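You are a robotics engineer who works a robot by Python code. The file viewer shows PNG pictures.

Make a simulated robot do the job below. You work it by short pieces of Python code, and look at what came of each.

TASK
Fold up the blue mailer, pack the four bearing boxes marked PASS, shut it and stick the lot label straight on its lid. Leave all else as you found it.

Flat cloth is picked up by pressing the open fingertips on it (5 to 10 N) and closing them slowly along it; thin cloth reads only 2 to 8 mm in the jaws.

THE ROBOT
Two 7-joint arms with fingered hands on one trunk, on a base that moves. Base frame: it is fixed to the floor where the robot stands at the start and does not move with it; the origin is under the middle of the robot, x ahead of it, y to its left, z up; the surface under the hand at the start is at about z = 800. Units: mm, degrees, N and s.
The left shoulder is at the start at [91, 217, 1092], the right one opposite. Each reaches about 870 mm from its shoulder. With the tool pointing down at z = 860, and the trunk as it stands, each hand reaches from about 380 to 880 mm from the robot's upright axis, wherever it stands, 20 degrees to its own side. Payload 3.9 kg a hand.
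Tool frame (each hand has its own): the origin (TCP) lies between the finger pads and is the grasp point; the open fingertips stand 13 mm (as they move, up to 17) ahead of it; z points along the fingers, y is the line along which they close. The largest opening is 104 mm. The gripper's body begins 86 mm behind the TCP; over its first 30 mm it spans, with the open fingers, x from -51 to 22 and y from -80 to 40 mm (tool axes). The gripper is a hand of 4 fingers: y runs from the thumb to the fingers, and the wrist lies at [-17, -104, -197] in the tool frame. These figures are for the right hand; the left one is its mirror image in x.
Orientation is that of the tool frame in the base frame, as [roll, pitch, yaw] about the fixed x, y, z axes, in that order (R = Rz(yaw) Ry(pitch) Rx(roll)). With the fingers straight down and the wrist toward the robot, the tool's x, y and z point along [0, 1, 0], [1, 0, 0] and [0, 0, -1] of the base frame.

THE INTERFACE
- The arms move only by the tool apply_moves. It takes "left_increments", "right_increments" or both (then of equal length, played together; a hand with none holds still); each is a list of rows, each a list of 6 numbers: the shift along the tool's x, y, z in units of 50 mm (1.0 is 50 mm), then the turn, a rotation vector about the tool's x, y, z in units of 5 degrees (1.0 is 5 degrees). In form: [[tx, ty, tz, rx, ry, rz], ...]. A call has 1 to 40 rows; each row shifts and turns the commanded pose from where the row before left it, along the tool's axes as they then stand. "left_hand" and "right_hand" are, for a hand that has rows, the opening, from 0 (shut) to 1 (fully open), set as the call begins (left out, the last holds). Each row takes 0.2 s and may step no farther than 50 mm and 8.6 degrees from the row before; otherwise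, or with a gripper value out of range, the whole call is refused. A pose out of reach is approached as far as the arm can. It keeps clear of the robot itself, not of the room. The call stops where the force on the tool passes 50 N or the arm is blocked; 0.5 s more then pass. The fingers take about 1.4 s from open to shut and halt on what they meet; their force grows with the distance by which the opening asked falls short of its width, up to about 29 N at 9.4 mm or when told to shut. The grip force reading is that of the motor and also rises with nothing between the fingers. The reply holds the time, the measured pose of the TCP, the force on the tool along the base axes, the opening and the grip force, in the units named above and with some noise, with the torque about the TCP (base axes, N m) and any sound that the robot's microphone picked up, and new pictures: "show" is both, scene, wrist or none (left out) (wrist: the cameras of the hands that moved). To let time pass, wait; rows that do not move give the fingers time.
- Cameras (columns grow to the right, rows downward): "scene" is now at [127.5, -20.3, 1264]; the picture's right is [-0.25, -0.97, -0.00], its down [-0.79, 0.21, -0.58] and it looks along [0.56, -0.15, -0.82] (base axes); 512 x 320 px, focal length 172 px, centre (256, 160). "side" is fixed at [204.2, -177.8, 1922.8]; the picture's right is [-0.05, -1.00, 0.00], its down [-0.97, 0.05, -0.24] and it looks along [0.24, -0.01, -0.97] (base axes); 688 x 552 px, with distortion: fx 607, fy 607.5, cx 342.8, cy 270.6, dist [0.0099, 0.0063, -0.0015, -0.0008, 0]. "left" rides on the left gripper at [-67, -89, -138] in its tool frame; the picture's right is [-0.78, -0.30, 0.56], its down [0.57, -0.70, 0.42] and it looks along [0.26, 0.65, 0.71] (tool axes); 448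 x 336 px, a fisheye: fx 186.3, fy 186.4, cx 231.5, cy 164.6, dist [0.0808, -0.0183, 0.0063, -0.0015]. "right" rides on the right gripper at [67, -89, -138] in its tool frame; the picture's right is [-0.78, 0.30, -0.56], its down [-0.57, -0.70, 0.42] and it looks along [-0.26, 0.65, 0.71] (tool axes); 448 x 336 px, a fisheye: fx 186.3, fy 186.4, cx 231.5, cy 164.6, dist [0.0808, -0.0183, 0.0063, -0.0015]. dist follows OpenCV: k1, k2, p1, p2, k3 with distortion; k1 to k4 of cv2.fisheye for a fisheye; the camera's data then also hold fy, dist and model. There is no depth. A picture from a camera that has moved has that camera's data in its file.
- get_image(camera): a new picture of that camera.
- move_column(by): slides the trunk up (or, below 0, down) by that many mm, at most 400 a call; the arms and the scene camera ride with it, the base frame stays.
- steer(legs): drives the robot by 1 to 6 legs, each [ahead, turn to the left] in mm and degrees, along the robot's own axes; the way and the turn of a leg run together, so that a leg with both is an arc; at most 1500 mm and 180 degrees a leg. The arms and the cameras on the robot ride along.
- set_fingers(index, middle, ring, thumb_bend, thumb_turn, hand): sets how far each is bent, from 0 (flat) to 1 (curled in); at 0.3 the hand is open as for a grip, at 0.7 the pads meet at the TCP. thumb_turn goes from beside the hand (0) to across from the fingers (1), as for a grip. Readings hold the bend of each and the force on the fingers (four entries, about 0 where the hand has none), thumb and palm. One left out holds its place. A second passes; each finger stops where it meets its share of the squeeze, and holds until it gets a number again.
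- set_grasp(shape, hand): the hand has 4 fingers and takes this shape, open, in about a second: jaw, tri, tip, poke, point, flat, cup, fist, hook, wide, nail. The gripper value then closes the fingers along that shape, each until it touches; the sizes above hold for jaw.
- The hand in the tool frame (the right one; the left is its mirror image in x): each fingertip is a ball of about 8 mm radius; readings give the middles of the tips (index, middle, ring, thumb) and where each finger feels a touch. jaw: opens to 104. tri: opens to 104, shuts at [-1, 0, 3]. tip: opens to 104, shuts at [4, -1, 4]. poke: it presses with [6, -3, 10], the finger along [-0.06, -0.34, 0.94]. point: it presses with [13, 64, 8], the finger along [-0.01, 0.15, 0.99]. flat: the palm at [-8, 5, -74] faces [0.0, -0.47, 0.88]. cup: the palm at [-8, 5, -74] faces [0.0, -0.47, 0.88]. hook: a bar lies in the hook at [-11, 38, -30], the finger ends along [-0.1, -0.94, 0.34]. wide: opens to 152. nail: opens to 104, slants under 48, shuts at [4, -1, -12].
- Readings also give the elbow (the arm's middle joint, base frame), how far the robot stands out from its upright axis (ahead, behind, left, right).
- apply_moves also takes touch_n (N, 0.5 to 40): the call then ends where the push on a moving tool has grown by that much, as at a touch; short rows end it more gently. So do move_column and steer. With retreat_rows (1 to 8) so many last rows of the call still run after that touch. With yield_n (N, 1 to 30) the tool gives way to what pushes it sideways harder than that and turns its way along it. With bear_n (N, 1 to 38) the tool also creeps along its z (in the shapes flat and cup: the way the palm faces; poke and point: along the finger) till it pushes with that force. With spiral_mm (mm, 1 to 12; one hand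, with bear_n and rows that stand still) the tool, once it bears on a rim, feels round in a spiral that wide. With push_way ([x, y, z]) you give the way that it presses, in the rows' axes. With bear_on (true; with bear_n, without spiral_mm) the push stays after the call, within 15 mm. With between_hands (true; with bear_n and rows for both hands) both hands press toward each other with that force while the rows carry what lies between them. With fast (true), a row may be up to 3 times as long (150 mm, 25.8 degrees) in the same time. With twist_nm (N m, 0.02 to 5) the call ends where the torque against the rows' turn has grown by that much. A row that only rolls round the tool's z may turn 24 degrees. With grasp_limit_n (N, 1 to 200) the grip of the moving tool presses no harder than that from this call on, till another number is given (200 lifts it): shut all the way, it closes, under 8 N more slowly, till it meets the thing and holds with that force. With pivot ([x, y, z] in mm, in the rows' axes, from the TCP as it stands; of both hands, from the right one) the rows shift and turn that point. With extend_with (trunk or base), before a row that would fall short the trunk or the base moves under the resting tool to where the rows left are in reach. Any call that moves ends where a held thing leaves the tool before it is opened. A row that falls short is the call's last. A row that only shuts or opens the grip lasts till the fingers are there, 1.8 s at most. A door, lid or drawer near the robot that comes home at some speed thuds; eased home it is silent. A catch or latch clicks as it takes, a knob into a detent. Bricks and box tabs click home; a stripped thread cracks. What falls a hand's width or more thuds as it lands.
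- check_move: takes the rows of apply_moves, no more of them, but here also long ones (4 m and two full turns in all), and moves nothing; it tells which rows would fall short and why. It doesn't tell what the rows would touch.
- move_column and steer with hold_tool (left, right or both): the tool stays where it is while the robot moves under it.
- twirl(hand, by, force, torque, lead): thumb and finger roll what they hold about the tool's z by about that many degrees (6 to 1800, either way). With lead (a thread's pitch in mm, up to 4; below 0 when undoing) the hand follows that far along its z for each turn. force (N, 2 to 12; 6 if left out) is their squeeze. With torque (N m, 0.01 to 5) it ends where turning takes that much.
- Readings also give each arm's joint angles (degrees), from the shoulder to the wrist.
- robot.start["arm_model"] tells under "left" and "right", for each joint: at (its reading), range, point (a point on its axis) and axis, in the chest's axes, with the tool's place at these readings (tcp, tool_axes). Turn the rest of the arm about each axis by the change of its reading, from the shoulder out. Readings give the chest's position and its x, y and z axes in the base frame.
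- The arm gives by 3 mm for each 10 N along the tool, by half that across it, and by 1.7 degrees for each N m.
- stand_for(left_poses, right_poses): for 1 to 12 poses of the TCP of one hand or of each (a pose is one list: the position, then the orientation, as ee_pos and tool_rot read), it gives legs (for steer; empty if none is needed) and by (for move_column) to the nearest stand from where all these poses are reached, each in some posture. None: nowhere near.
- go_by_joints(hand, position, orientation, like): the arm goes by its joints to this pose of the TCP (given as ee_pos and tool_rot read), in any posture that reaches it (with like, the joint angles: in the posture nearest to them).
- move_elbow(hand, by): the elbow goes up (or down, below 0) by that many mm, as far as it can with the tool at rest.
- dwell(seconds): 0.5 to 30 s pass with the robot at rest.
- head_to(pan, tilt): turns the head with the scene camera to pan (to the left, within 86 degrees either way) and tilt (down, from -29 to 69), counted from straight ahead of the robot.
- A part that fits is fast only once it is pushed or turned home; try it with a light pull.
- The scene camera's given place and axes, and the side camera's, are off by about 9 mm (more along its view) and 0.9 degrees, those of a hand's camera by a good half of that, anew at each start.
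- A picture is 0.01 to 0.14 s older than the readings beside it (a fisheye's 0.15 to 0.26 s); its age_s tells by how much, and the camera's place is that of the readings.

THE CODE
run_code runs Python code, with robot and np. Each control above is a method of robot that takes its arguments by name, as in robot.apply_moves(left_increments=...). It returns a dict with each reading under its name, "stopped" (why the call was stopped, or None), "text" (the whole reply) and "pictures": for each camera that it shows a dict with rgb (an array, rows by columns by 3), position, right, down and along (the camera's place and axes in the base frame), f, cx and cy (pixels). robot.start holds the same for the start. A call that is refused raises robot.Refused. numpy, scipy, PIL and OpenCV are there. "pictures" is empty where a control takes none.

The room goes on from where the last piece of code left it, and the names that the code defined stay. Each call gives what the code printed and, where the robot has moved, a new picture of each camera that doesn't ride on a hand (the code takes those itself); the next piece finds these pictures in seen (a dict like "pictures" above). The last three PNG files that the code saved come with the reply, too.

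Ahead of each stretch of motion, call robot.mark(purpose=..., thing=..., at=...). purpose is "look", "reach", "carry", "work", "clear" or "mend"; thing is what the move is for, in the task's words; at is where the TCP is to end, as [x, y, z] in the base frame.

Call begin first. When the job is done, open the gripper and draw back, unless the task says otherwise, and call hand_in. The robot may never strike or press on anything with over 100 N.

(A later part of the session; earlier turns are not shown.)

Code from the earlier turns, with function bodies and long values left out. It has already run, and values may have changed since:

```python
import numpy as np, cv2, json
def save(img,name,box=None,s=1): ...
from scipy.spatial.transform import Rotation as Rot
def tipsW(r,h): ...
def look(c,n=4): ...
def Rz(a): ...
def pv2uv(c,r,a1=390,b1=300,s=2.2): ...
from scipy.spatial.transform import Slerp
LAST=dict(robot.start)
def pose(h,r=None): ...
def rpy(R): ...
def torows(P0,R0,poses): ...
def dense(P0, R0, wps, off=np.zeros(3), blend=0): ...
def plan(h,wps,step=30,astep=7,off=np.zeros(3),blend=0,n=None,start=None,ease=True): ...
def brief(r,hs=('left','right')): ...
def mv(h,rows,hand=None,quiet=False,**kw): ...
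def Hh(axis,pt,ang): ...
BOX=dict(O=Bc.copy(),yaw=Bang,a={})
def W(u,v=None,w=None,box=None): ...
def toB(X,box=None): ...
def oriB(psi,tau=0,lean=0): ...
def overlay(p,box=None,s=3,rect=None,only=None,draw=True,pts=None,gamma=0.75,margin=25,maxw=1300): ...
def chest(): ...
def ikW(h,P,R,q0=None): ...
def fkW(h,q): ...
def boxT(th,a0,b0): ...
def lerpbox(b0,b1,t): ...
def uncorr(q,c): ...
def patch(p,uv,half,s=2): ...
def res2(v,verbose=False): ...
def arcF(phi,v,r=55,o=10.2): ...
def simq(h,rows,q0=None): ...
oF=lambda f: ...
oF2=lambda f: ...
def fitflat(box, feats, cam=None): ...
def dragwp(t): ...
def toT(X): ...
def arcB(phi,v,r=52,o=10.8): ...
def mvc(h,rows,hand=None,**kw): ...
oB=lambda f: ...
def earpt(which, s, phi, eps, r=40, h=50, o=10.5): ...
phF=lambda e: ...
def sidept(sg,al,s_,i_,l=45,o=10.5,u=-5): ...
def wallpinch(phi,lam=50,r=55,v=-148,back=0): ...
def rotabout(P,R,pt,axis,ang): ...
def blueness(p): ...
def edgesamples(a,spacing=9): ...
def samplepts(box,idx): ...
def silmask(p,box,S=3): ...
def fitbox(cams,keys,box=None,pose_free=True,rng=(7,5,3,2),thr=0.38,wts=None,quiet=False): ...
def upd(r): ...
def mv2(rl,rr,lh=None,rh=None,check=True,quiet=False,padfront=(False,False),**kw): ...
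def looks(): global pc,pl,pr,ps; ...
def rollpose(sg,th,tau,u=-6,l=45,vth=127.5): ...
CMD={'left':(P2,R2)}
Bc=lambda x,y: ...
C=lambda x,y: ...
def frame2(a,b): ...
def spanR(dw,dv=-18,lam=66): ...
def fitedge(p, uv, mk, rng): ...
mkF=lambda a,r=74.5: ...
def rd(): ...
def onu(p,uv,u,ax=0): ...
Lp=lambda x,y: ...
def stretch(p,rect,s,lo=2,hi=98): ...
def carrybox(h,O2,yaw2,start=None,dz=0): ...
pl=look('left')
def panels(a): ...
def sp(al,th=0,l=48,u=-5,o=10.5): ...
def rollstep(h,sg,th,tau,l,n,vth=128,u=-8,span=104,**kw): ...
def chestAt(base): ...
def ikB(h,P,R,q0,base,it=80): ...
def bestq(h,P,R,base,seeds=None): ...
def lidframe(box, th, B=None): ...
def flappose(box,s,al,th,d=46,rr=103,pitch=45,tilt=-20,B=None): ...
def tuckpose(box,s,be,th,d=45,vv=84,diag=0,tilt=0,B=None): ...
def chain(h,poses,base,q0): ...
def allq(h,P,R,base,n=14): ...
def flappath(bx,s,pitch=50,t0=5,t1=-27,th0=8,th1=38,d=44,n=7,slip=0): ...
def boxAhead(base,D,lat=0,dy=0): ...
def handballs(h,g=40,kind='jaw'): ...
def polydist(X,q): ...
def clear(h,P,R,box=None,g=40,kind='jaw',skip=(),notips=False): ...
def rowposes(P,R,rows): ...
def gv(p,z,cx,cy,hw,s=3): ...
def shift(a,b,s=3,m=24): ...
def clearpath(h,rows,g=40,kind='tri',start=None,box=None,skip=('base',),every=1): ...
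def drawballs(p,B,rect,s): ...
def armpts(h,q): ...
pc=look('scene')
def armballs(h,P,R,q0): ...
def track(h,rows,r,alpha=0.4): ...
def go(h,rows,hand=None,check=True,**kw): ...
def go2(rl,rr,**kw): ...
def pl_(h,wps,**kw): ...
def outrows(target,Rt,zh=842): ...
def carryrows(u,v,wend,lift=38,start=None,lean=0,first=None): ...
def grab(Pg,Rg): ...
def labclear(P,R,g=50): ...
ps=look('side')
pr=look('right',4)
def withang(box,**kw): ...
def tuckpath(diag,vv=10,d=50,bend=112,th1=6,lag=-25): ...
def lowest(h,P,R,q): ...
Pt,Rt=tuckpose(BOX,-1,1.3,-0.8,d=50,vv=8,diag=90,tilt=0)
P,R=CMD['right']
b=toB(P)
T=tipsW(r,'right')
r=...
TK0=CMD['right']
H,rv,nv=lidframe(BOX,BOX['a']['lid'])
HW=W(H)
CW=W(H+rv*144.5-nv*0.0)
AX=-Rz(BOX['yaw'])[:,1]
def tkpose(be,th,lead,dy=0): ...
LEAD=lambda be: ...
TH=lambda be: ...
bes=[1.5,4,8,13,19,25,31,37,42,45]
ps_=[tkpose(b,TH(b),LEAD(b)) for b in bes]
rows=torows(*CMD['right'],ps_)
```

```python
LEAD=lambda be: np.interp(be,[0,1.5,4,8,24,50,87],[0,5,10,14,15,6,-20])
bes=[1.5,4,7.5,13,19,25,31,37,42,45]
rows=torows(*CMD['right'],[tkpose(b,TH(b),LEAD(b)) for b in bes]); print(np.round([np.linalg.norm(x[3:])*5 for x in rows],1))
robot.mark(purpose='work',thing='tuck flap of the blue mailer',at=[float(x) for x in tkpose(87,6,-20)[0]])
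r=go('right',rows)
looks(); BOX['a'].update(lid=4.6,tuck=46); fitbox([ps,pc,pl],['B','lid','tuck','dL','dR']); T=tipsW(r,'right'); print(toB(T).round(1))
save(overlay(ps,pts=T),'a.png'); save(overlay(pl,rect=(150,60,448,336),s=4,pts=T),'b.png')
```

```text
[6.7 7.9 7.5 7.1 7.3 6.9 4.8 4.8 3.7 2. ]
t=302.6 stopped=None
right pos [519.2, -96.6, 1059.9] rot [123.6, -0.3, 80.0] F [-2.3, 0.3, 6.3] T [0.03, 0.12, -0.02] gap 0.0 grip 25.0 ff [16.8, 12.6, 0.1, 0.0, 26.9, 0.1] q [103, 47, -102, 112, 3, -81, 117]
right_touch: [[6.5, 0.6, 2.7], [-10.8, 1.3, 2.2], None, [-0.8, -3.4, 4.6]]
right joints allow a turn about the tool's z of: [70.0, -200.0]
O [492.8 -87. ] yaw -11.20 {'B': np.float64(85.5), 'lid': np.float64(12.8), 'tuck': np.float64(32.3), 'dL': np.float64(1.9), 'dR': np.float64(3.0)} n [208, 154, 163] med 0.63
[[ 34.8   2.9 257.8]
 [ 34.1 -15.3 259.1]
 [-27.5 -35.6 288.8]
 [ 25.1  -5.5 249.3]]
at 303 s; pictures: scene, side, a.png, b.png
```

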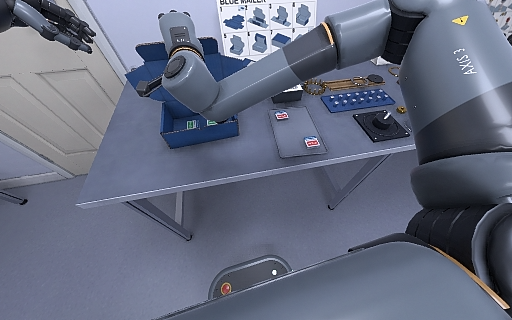

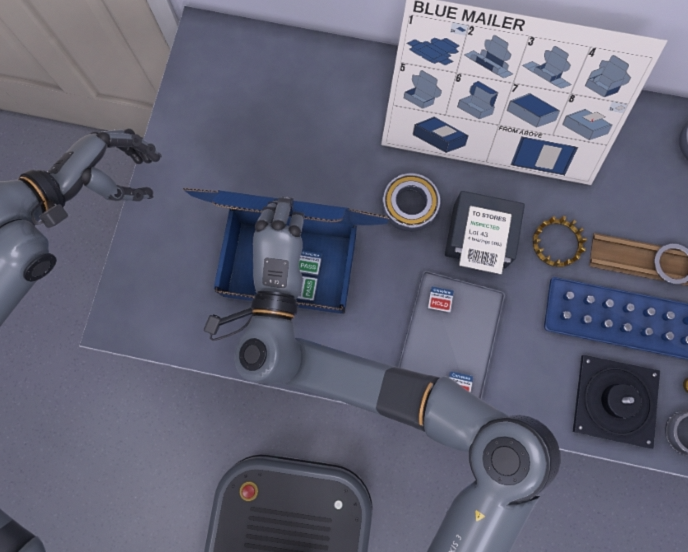

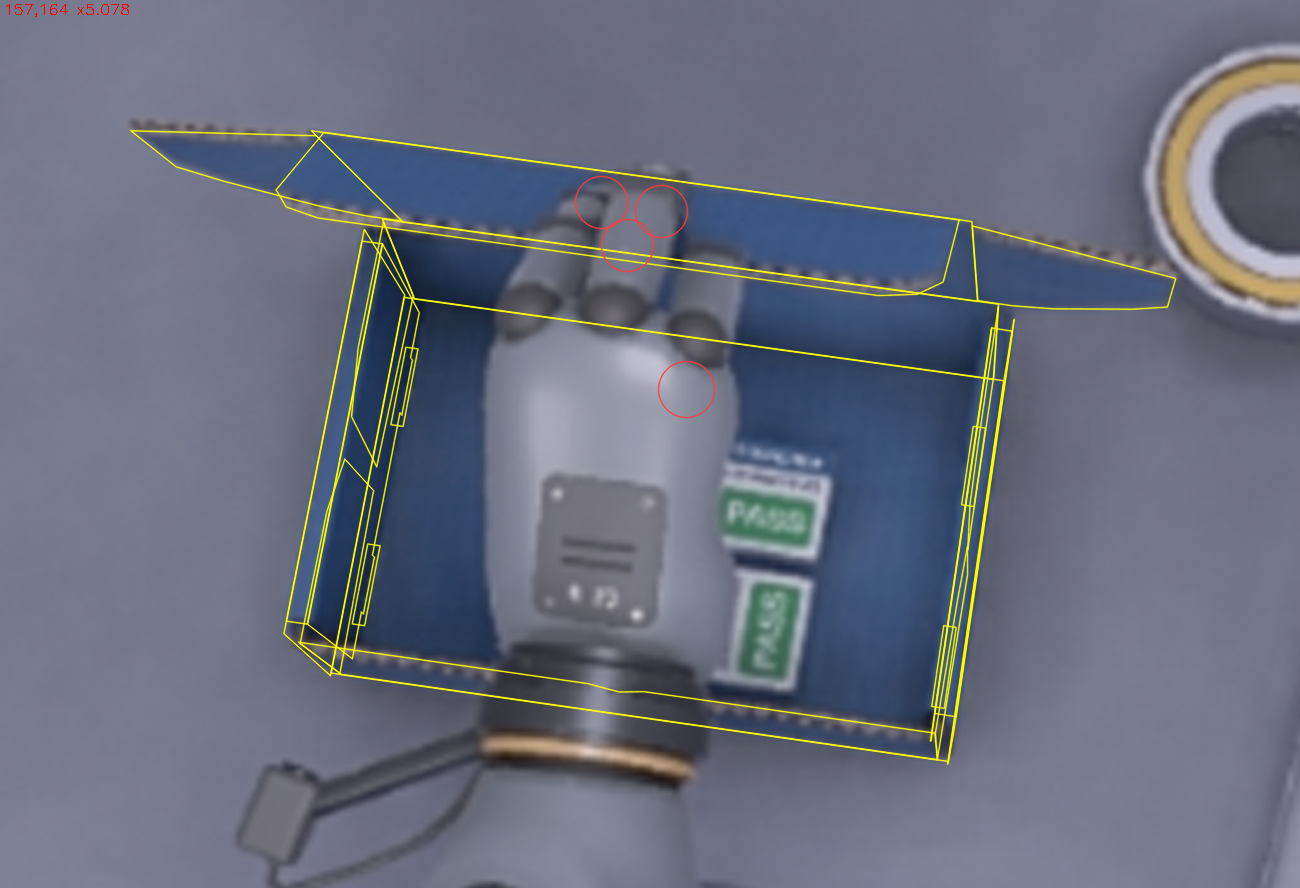

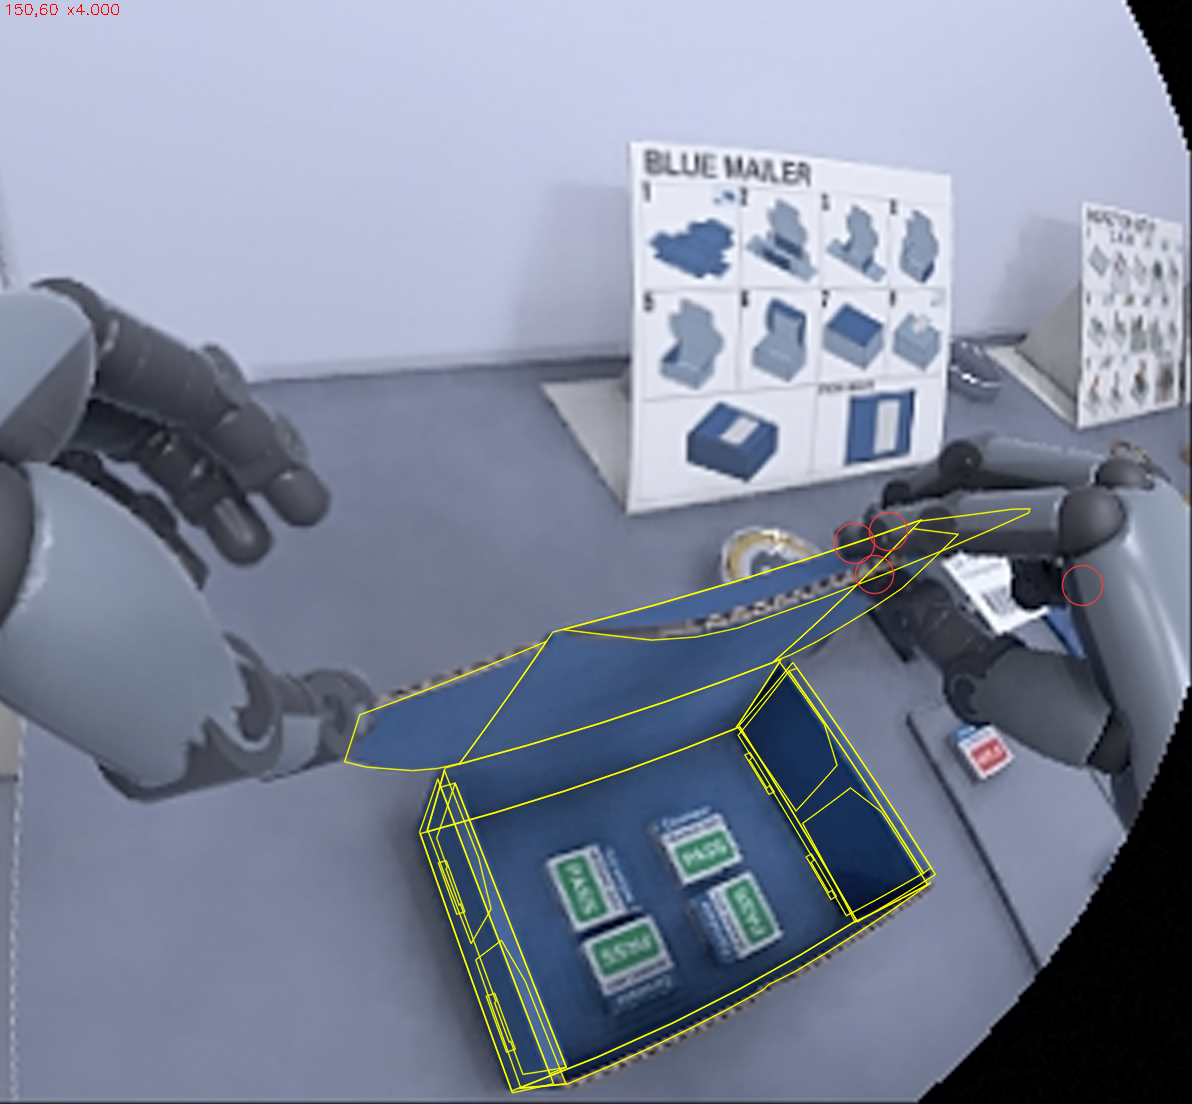

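```python
LEAD2=lambda be: np.interp(be,[45,87],[7.7,-18])
bes=[47,52,58,64,70,76,81,85,87]
rows=torows(*CMD['right'],[tkpose(b,np.interp(b,[45,87],[6,5]),LEAD2(b)) for b in bes]); print(np.round([np.linalg.norm(x[3:])*5 for x in rows],1))
r=go('right',rows)
looks(); BOX['a'].update(lid=9,tuck=82); fitbox([ps,pc,pl],['B','lid','tuck','dL','dR']); T=tipsW(r,'right'); print(toB(T).round(1))
save(overlay(ps,pts=T),'a.png'); save(overlay(pl,rect=(150,60,448,336),s=4,pts=T),'b.png')
```

```text
[0.7 1.8 2.2 2.2 2.2 2.2 1.8 1.5 0.7]
t=304.8 stopped=None
right pos [508.9, -94.8, 1028.6] rot [107.9, -0.3, 79.9] F [-2.7, -1.6, 7.2] T [-0.07, -0.12, 0.01] gap 0.0 grip 24.9 ff [15.6, 13.8, 0.0, 0.0, 22.3, 0.1] q [97, 40, -110, 106, -17, -93, 126]
right_touch: [[6.2, -0.2, 5.0], [-11.0, 0.9, 4.2], None, [0.7, -3.3, 1.5]]
right joints allow a turn about the tool's z of: [120.0, -210.0]
O [493.2 -87.5] yaw -11.02 {'B': np.float64(86.6), 'lid': np.float64(7.8), 'tuck': np.float64(75.9), 'dL': np.float64(1.5), 'dR': np.float64(3.2)} n [212, 141, 168] med 0.52
[[ 22.1   2.1 229.4]
 [ 20.6 -14.8 230.3]
 [-45.8 -35.4 242.8]
 [ 16.8  -4.6 217.2]]
at 305 s; pictures: scene, side, a.png, b.png
```

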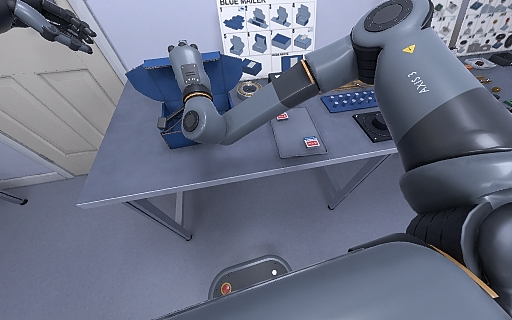

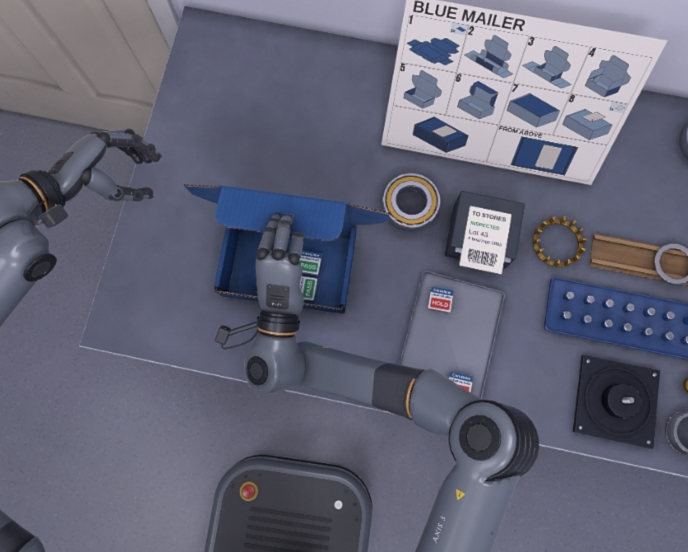

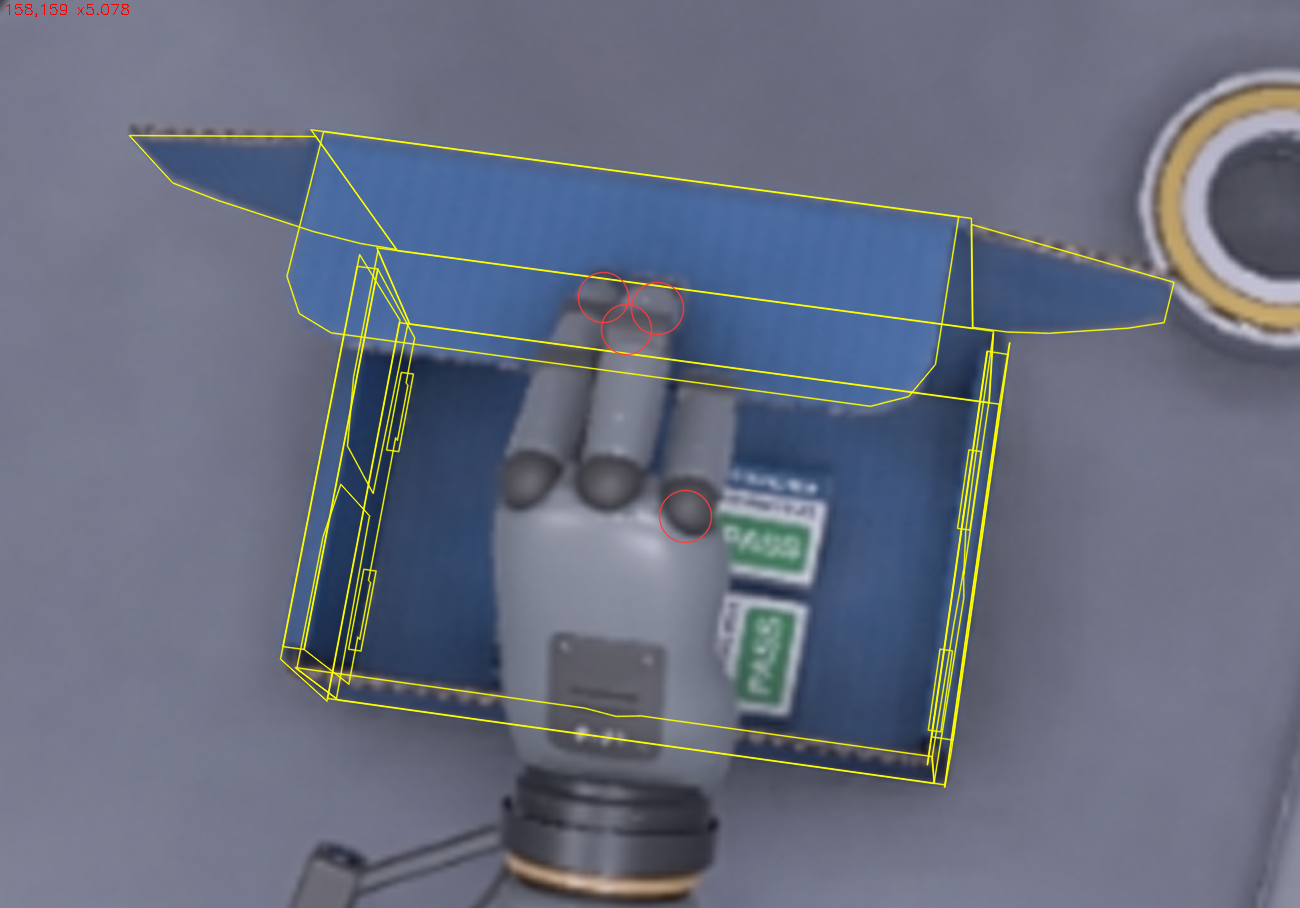

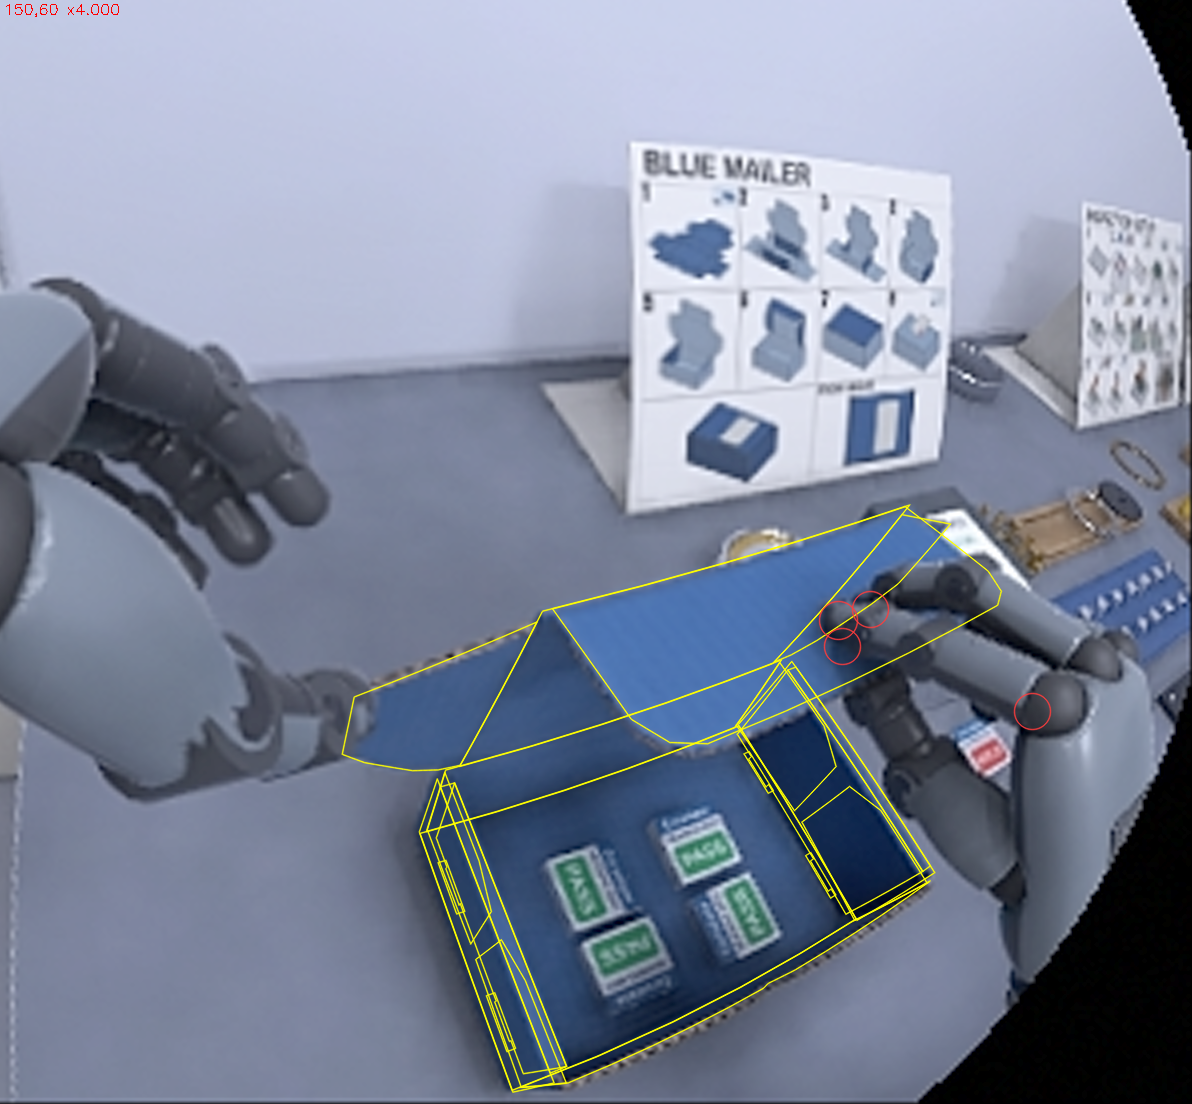

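```python
H,rv,nv=lidframe(BOX,BOX['a']['lid']); Cb=H+rv*144.5; print(Cb.round(1))
P0,R0=CMD['right']; Pm,Rm=pose('right'); vv=toB(Pm)[1]
def tipon(be,d=50,off=9.5,ang=None):
    t=np.radians((ang or BOX['a']['B']+BOX['a']['lid'])+be); dd=np.array([np.cos(t),0,np.sin(t)]); no=np.array([np.sin(t),0,-np.cos(t)])
    return Cb+dd*d+no*off+np.array([0,vv,0])
sched=[(80,11,72),(83,20,71.5),(88,23,71),(95,23,70),(103,23,69),(111,23,68),(119,23,67),(126,23,66.5),(131,23,66),(133,23,66)]
ps_=[]
for be,yt,tau in sched:
    R=rotabout(P0,R0,P0,AX,tau-72)[1]; ps_.append((W(tipon(be))-R@np.array([0,yt,4.]),R))
print(toB(P0).round(1),np.array([toB(p) for p,_ in ps_]).round())
rows=torows(P0,R0,ps_)
q=np.array(LAST['right_joint angles']); print([lowest('right',p,R,q)[0] for p,R in ps_[::3]],clear('right',*ps_[-1],withang(BOX,tuck=130),30,'tri',skip=('tuck',)))
robot.mark(purpose='work',thing='tuck flap of the blue mailer',at=[float(x) for x in ps_[-1][0]])
r=go('right',rows,hand=0.29)
looks(); BOX['a'].update(tuck=122); fitbox([ps,pc,pl],['B','lid','tuck','dL','dR'],rng=(9,7,5,3,2)); T=tipsW(r,'right'); print(toB(T).round(1))
save(overlay(ps,pts=T),'a.png'); save(overlay(pl,rect=(150,60,448,336),s=4,pts=T),'b.png')
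```

```text
[ 67.3   0.  218.4]
[ 18.8  -3.6 220.1] [[ 11.  -4. 224.]
 [  7.  -4. 213.]
 [  6.  -4. 205.]
 [  5.  -4. 199.]
 [  5.  -4. 193.]
 [  6.  -4. 186.]
 [  8.  -4. 179.]
 [ 10.  -4. 174.]
 [ 12.  -4. 170.]
 [ 13.  -4. 169.]]
[884, 868, 862, 859] (34.0, 'lid', [-11.0, 23.0, 3.0])
t=307.2 stopped=None
right pos [505.6, -94.3, 975.3] rot [113.7, -0.3, 80.0] F [-0.8, 0.4, 4.9] T [-0.04, -0.07, -0.03] gap 28.3 grip 0.1 ff [0.0, 3.2, 0.0, 0.0, 0.0, 0.0] q [92, 38, -111, 105, -17, -92, 128]
right_touch: [None, [-15.1, 18.5, 12.5], None, None]
right joints allow a turn about the tool's z of: [120.0, -210.0]
O [493.3 -87.4] yaw -11.09 {'B': np.float64(87.1), 'lid': np.float64(3.1), 'tuck': np.float64(120.4), 'dL': np.float64(1.6), 'dR': np.float64(2.7)} n [211, 168, 162] med 0.52
[[ 25.5   3.9 191.5]
 [ 25.4 -15.1 190.9]
 [-37.9 -35.7 188. ]
 [  7.1  -5.7 150.3]]
at 307 s; pictures: scene, side, a.png, b.png
```

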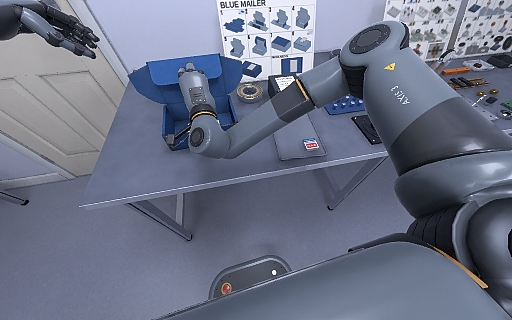

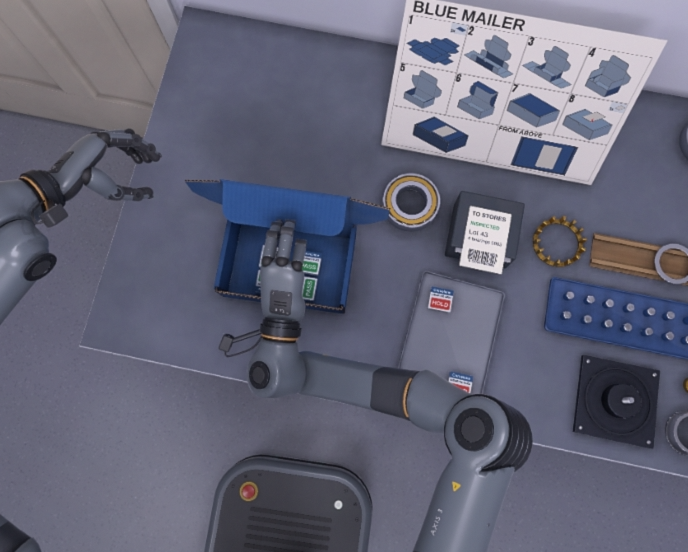

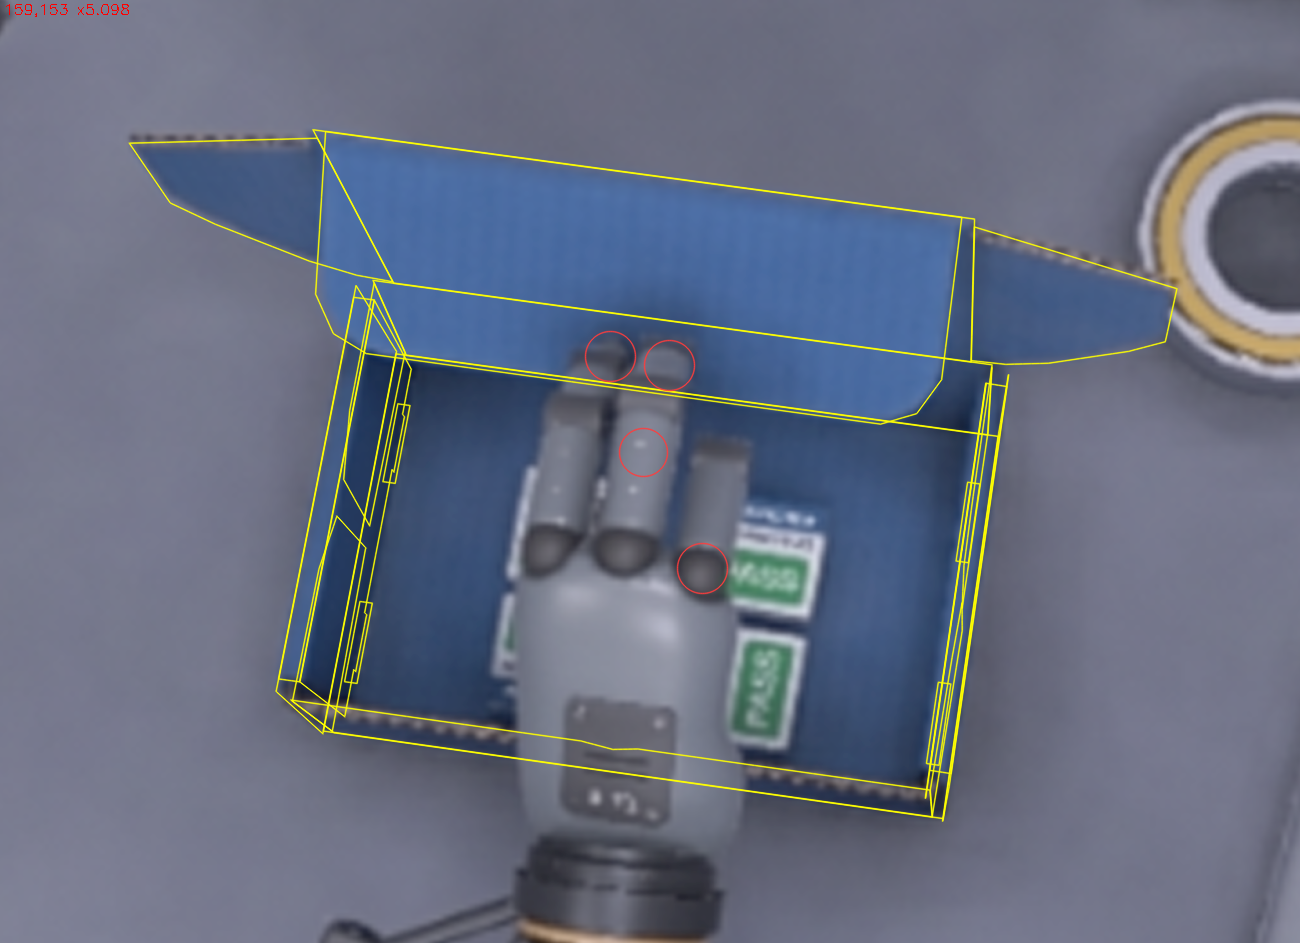

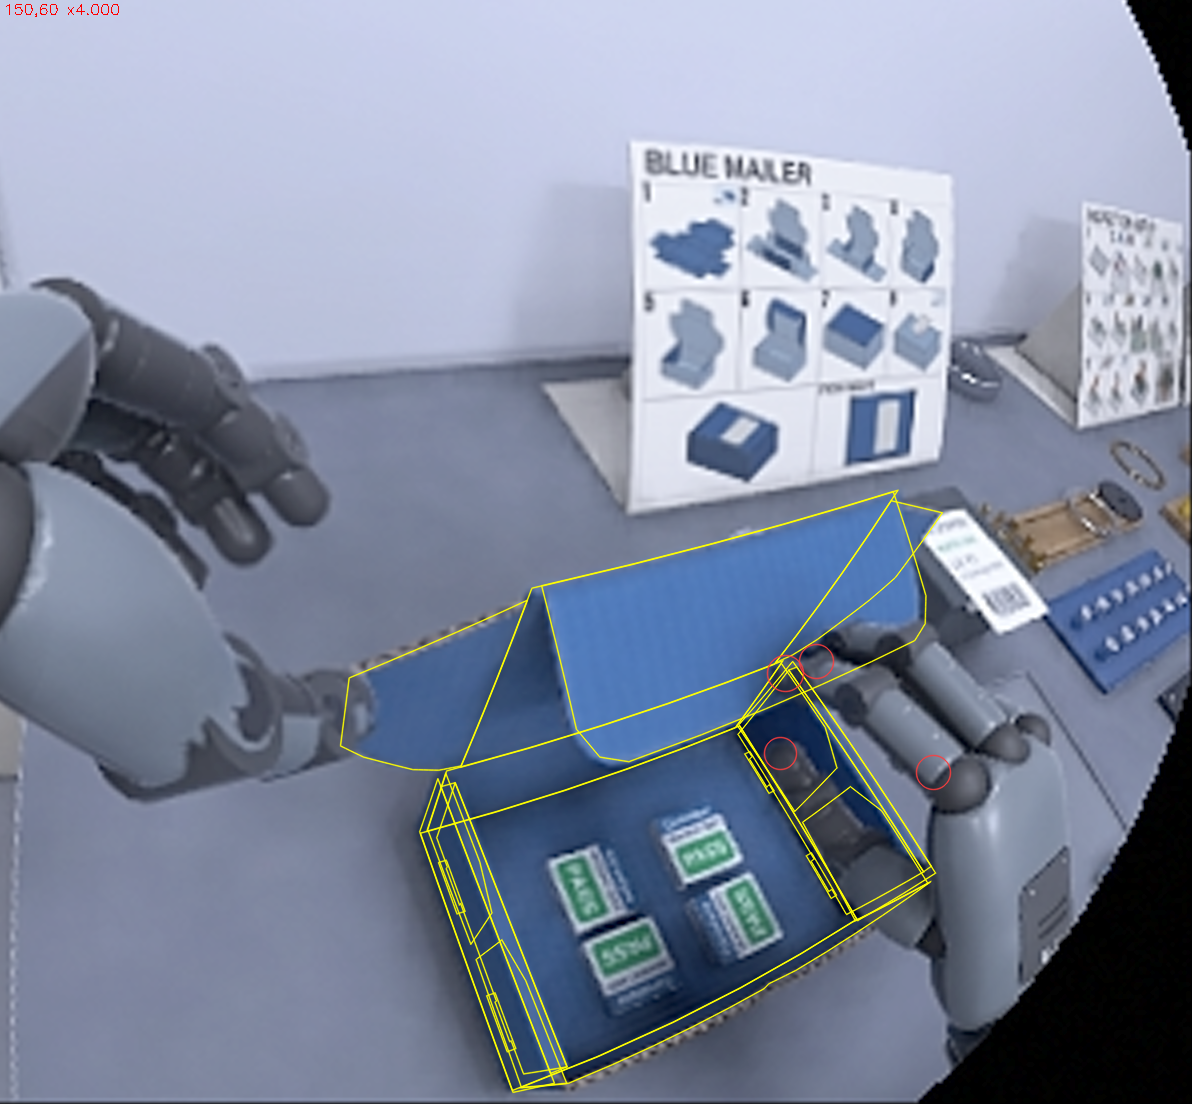

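```python
_hb0=handballs
def handballs(h,g=40,kind='jaw'):
    B=_hb0(h,g,kind); k=g/104
    return np.vstack([B,[[0,-40-12*k,-62,20],[0,-42-6*k,-85,20]]])
P0,R0=CMD['right']; b0=toB(P0)
bx=withang(BOX,lid=3,tuck=62)
Pf,Rf=flappose(bx,-1,1.5,3,d=45,rr=100,pitch=50,tilt=0); Ps=Pf-Rf[:,2]*70
Rm=Slerp([0,1],Rot.from_matrix([R0,Rf]))
wps=[(W(b0+[-8,0,37]),R0),(W(b0+[-19,-2,60]),R0),(W(b0+[-48,-30,80]),Rm(0.15).as_matrix()),(W(0,-165,262),Rm(0.65).as_matrix()),(Ps,Rf)]
rows=pl_('right',wps,step=24,astep=6.5,blend=22); print(len(rows),toB(Ps).round())
clearpath('right',rows,g=30,start=CMD['right'],box=bx)
print(robot.check_move(right_increments=rows)['text'][:60])
for s,h,kd in ((1,'left','jaw'),(-1,'right','tri')):
    print([clear(h,*flappose(bx,s,al,3,d=45,rr=100,pitch=50,tilt=t),withang(bx,dL=al,dR=al),2,kd,skip=('dL','dR'))[:2] for al,t in ((0,0),(30,10),(60,-5),(96,-25))])
print(simq('right',rows))
```

```text
17 [  75. -197.  231.]
0:(9, 'tuck')/(91, 'F') 1:(5, 'tuck')/(99, 'F') 2:(2, 'tuck')/(116, 'F') 3:(5, 'tuck')/(142, 'F') 4:(18, 'tuck')/(175, 'F') 5:(24, 'tuck')/(180, 'tuck') 6:(19, 'tuck')/(175, 'tuck') 7:(17, 'tuck')/(173, 'tuck') 8:(18, 'tuck')/(174, 'tuck') 9:(27, 'tuck')/(179, 'tuck') 10:(43, 'tuck')/(187, 'tuck') 11:(53, 'tuck')/(191, 'tuck') 12:(60, 'tuck')/(189, 'tuck') 13:(48, 'dR')/(187, 'tuck') 14:(41, 'dR')/(189, 'dR') 15:(41, 'dR')/(183, 'dR') 16:(42, 'dR')/(181, 'dR')
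every row is in reach
right fingertips at the last pose, as 
[(31.5, 'lid'), (32.4, 'lid'), (29.6, 'tuck'), (15.6, 'tuck')]
[(30.8, 'lid'), (31.7, 'lid'), (28.9, 'tuck'), (15.3, 'tuck')]
([(43, 0), (43, 0), (40, 0), (36, 0), (29, 0), (24, 0), (21, 0), (19, 0), (18, 0), (17, 0), (18, 0), (21, 0), (26, 0), (33, 0), (40, 0), (47, 0), (50, 0)], array([ 59.,  61., -34.,  94.,  82., -59.,  54.]))
at 307 s; pictures: scene, side
```

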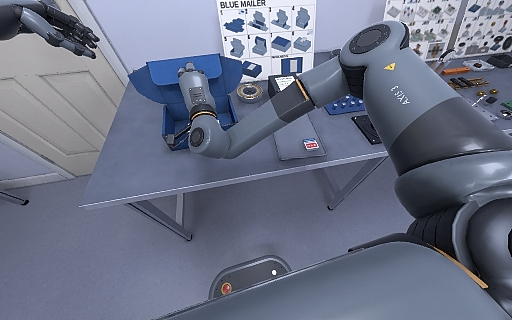

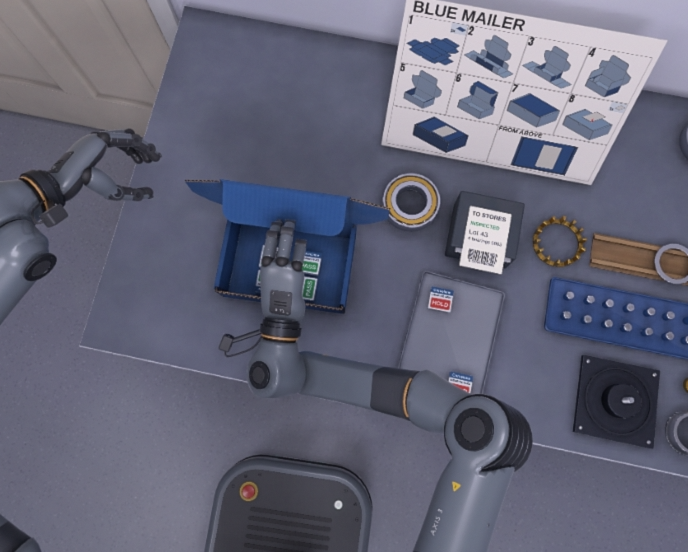

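```python
robot.mark(purpose='reach',thing='dust flaps of the blue mailer',at=[float(x) for x in Pf])
r=go('right',rows,hand=0.33)
looks(); BOX['a'].update(tuck=62,lid=3); fitbox([ps,pc,pl,pr],['B','lid','tuck','dL','dR'],rng=(12,9,7,5,3,2))
save(overlay(pr,rect=(0,0,448,336),s=2.8),'a.png'); save(overlay(pl,rect=(150,60,448,336),s=4),'b.png'); save(overlay(ps),'c.png')
```

```text
t=311.1 stopped=None
right pos [529.4, -296.0, 1033.3] rot [-179.8, -40.0, 77.4] F [-0.6, 0.0, 0.8] T [-0.04, -0.04, -0.03] gap 33.6 grip 0.0 ff [0.1, 0.0, 0.0, 0.1, 0.1, 0.0] q [103, 75, -96, 94, 116, -33, 49]
right joints allow a turn about the tool's z of: [100.0, -80.0]
O [493.  -87.5] yaw -11.13 {'B': np.float64(86.3), 'lid': np.float64(0.6), 'tuck': np.float64(67.6), 'dL': np.float64(2.5), 'dR': np.float64(4.2)} n [241, 197, 182, 186] med 0.57
at 311 s; pictures: scene, side, a.png, b.png, c.png
```

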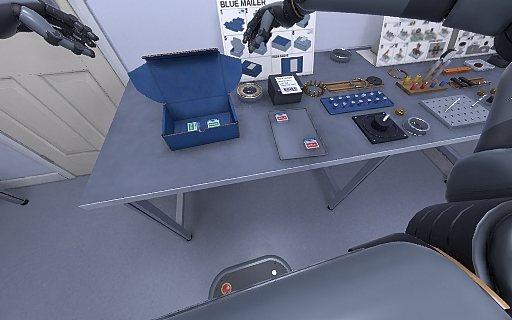

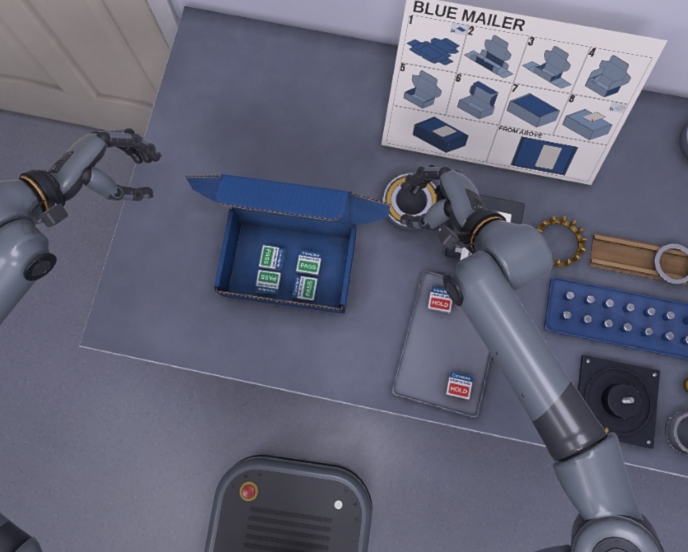

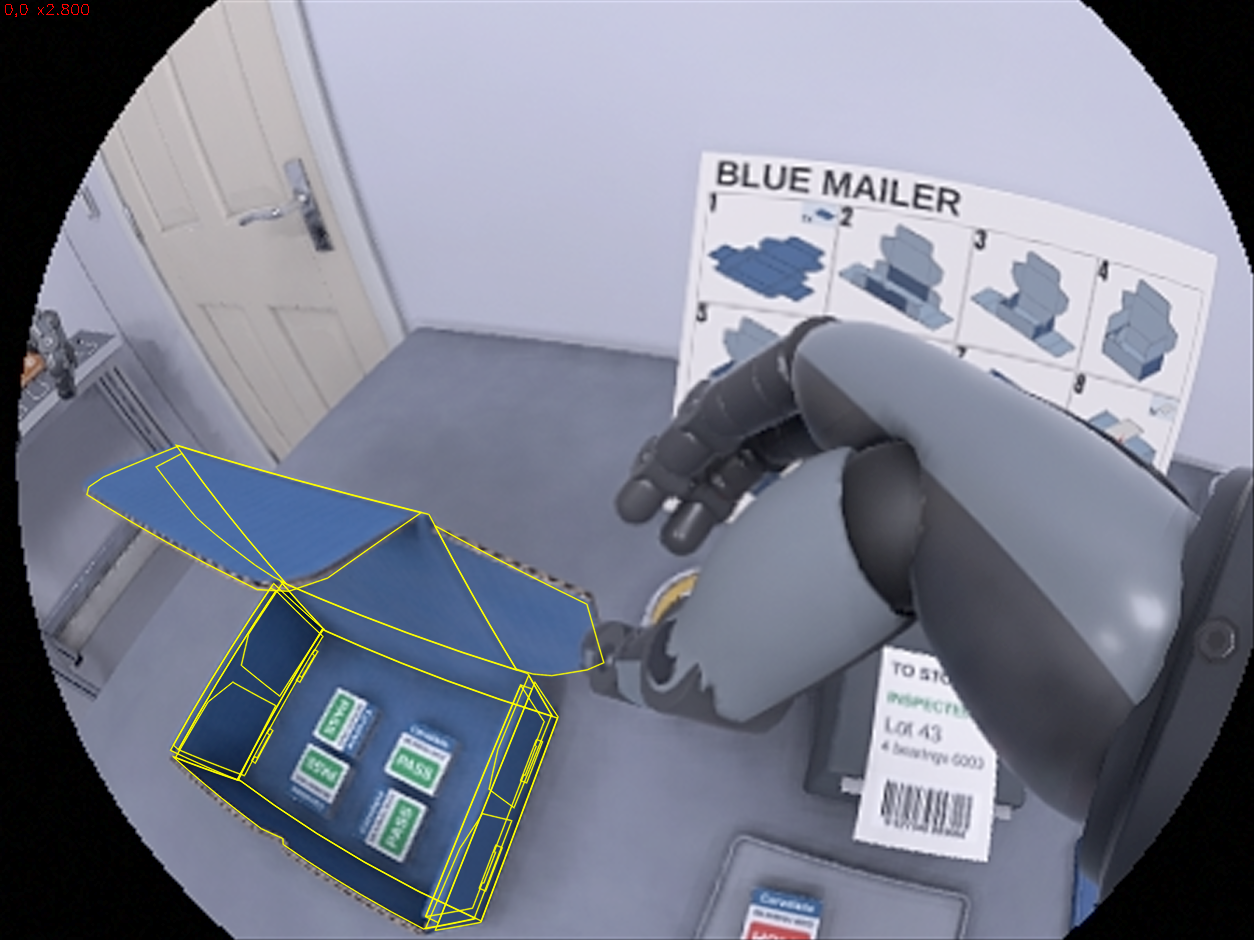

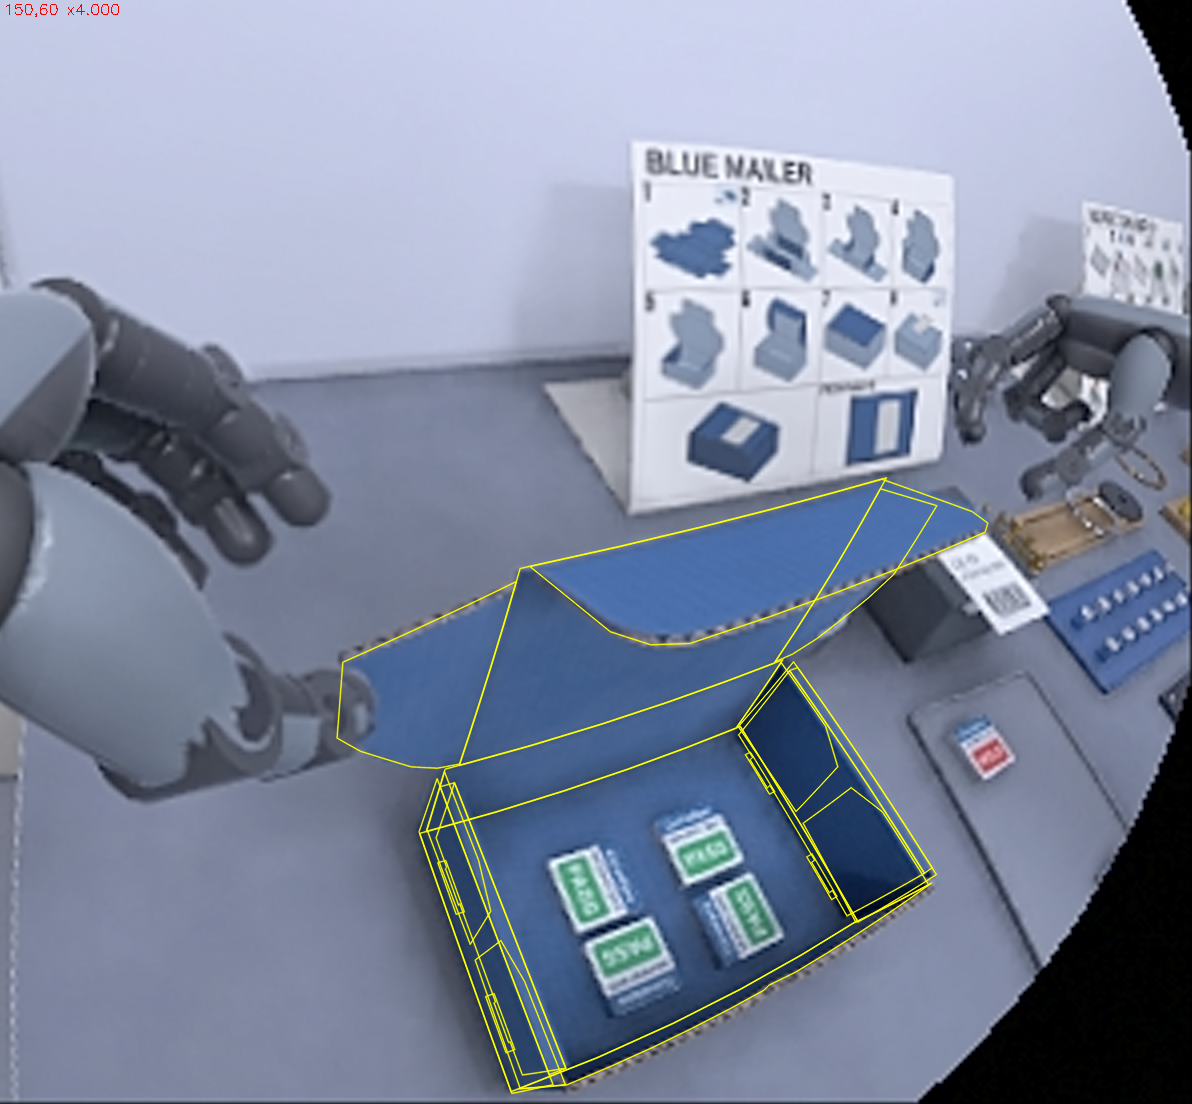

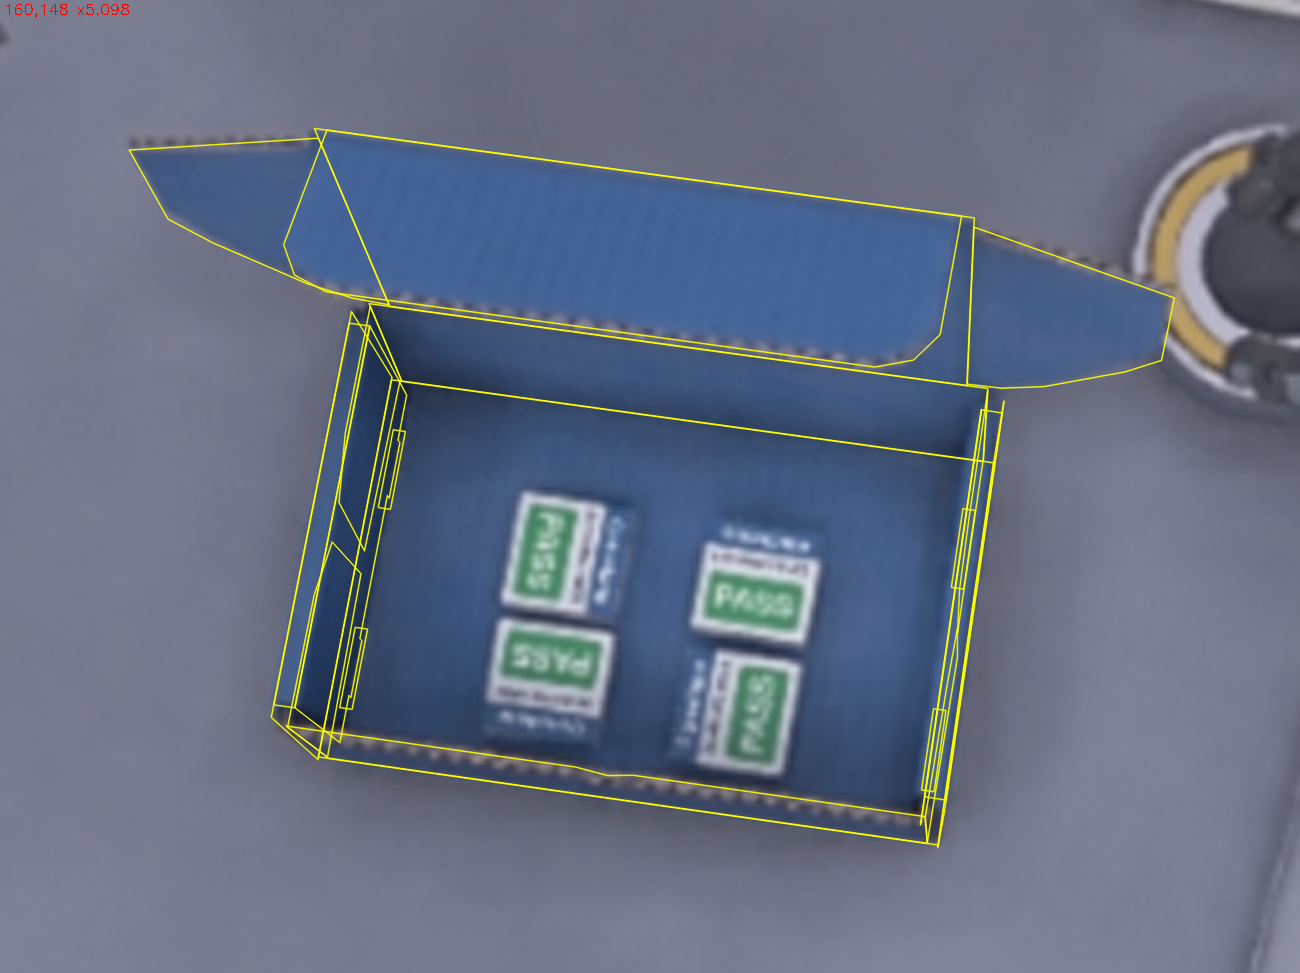

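```python
prLab2=look('right',8)
BOX['a'].update(dL=2,dR=3)
PITCH=47; RR=97; DD=45
def fpose(s,al,th,tilt,inw=0,box=None,pitch=None,d=None,rr=None):
    box=box or BOX
    P,R=flappose(box,s,al,th,d=d or DD,rr=rr or RR,pitch=pitch or PITCH,tilt=tilt)
    H,r_,n_=lidframe(box,th); a=np.radians(al); no=-n_*np.cos(a)+np.array([0,s,0])*np.sin(a)
    return P+Rz(box['yaw'])@(no*1.25-np.array([0,s*inw,0])),R
TILT=lambda al: np.interp(al,[2,4,8,22,45,97],[0,6,13,13,3,-24])
INW=lambda al: np.interp(al,[2,4,8,20,45,97],[0,1.2,2.8,3.2,1.6,0.6])
als=[4,7,12,18,25,32,39,45,52,60,68,76,84,91,97]
rows={}
for h,s in (('left',1),('right',-1)):
    P,R=fpose(s,2.5,0.6,0)
    ps_=[(P-R[:,2]*40,R),(P,R)]+[fpose(s,al,np.interp(al,[2,45],[0.6,3]),TILT(al),INW(al)) for al in als]+[fpose(s,97,th,-24,0.6) for th in (8,14,20,26,32,38,42)]
    rows[h]=torows(*CMD[h],ps_)
    print(h,simq(h,rows[h]))
    print([clear(h,*fpose(s,97,th,-24),withang(BOX,dL=97,dR=97,lid=th),2,'jaw' if s>0 else 'tri',skip=('dL','dR'))[:2] for th in (3,20,38,42)])
print(robot.check_move(left_increments=rows['left'],right_increments=rows['right'])['text'][:400])
```

```text
left ([(56, 0), (55, 0), (47, 0), (41, 0), (37, 0), (34, 0), (32, 0), (31, 0), (31, 0), (30, 0), (25, 0), (19, 0), (14, 0), (13, 0), (12, 0), (11, 0), (10, 0), (14, 0), (19, 0), (20, 0), (22, 0), (22, 0), (21, 0), (21, 0)], array([  1.,  -2., -25., 113., -58., -54., 142.]))
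[(14.9, 'tuck'), (14.9, 'tuck'), (12.9, 'sL'), (5.7, 'oL')]
right ([(52, 0), (50, 0), (44, 0), (39, 0), (36, 0), (34, 0), (34, 0), (34, 0), (28, 0), (24, 0), (20, 0), (16, 0), (14, 0), (12, 0), (10, 0), (9, 0), (8, 0), (12, 0), (15, 0), (16, 0), (18, 0), (18, 0), (19, 0), (19, 0)], array([  6.,  -4., -34., 106., -64., -63., 150.]))
[(14.8, 'tuck'), (14.7, 'tuck'), (14.6, 'tuck'), (7.6, 'oR')]
every row is in reach
left fingertips at the last pose, as now bent (base frame): [[511.0, 35.0, 931.0], [508.0, 35.0, 911.0], [502.0, 35.0, 891.0], [482.0, -11.0, 929.0]]
right fingertips at the last pose, as now bent (base frame): [[463.0, -208.0, 931.0], [459.0, -205.0, 911.0], [397.0, -180.0, 903.0], [454.0, -157.0, 929.0]]
at 311 s; pictures: scene, side
```

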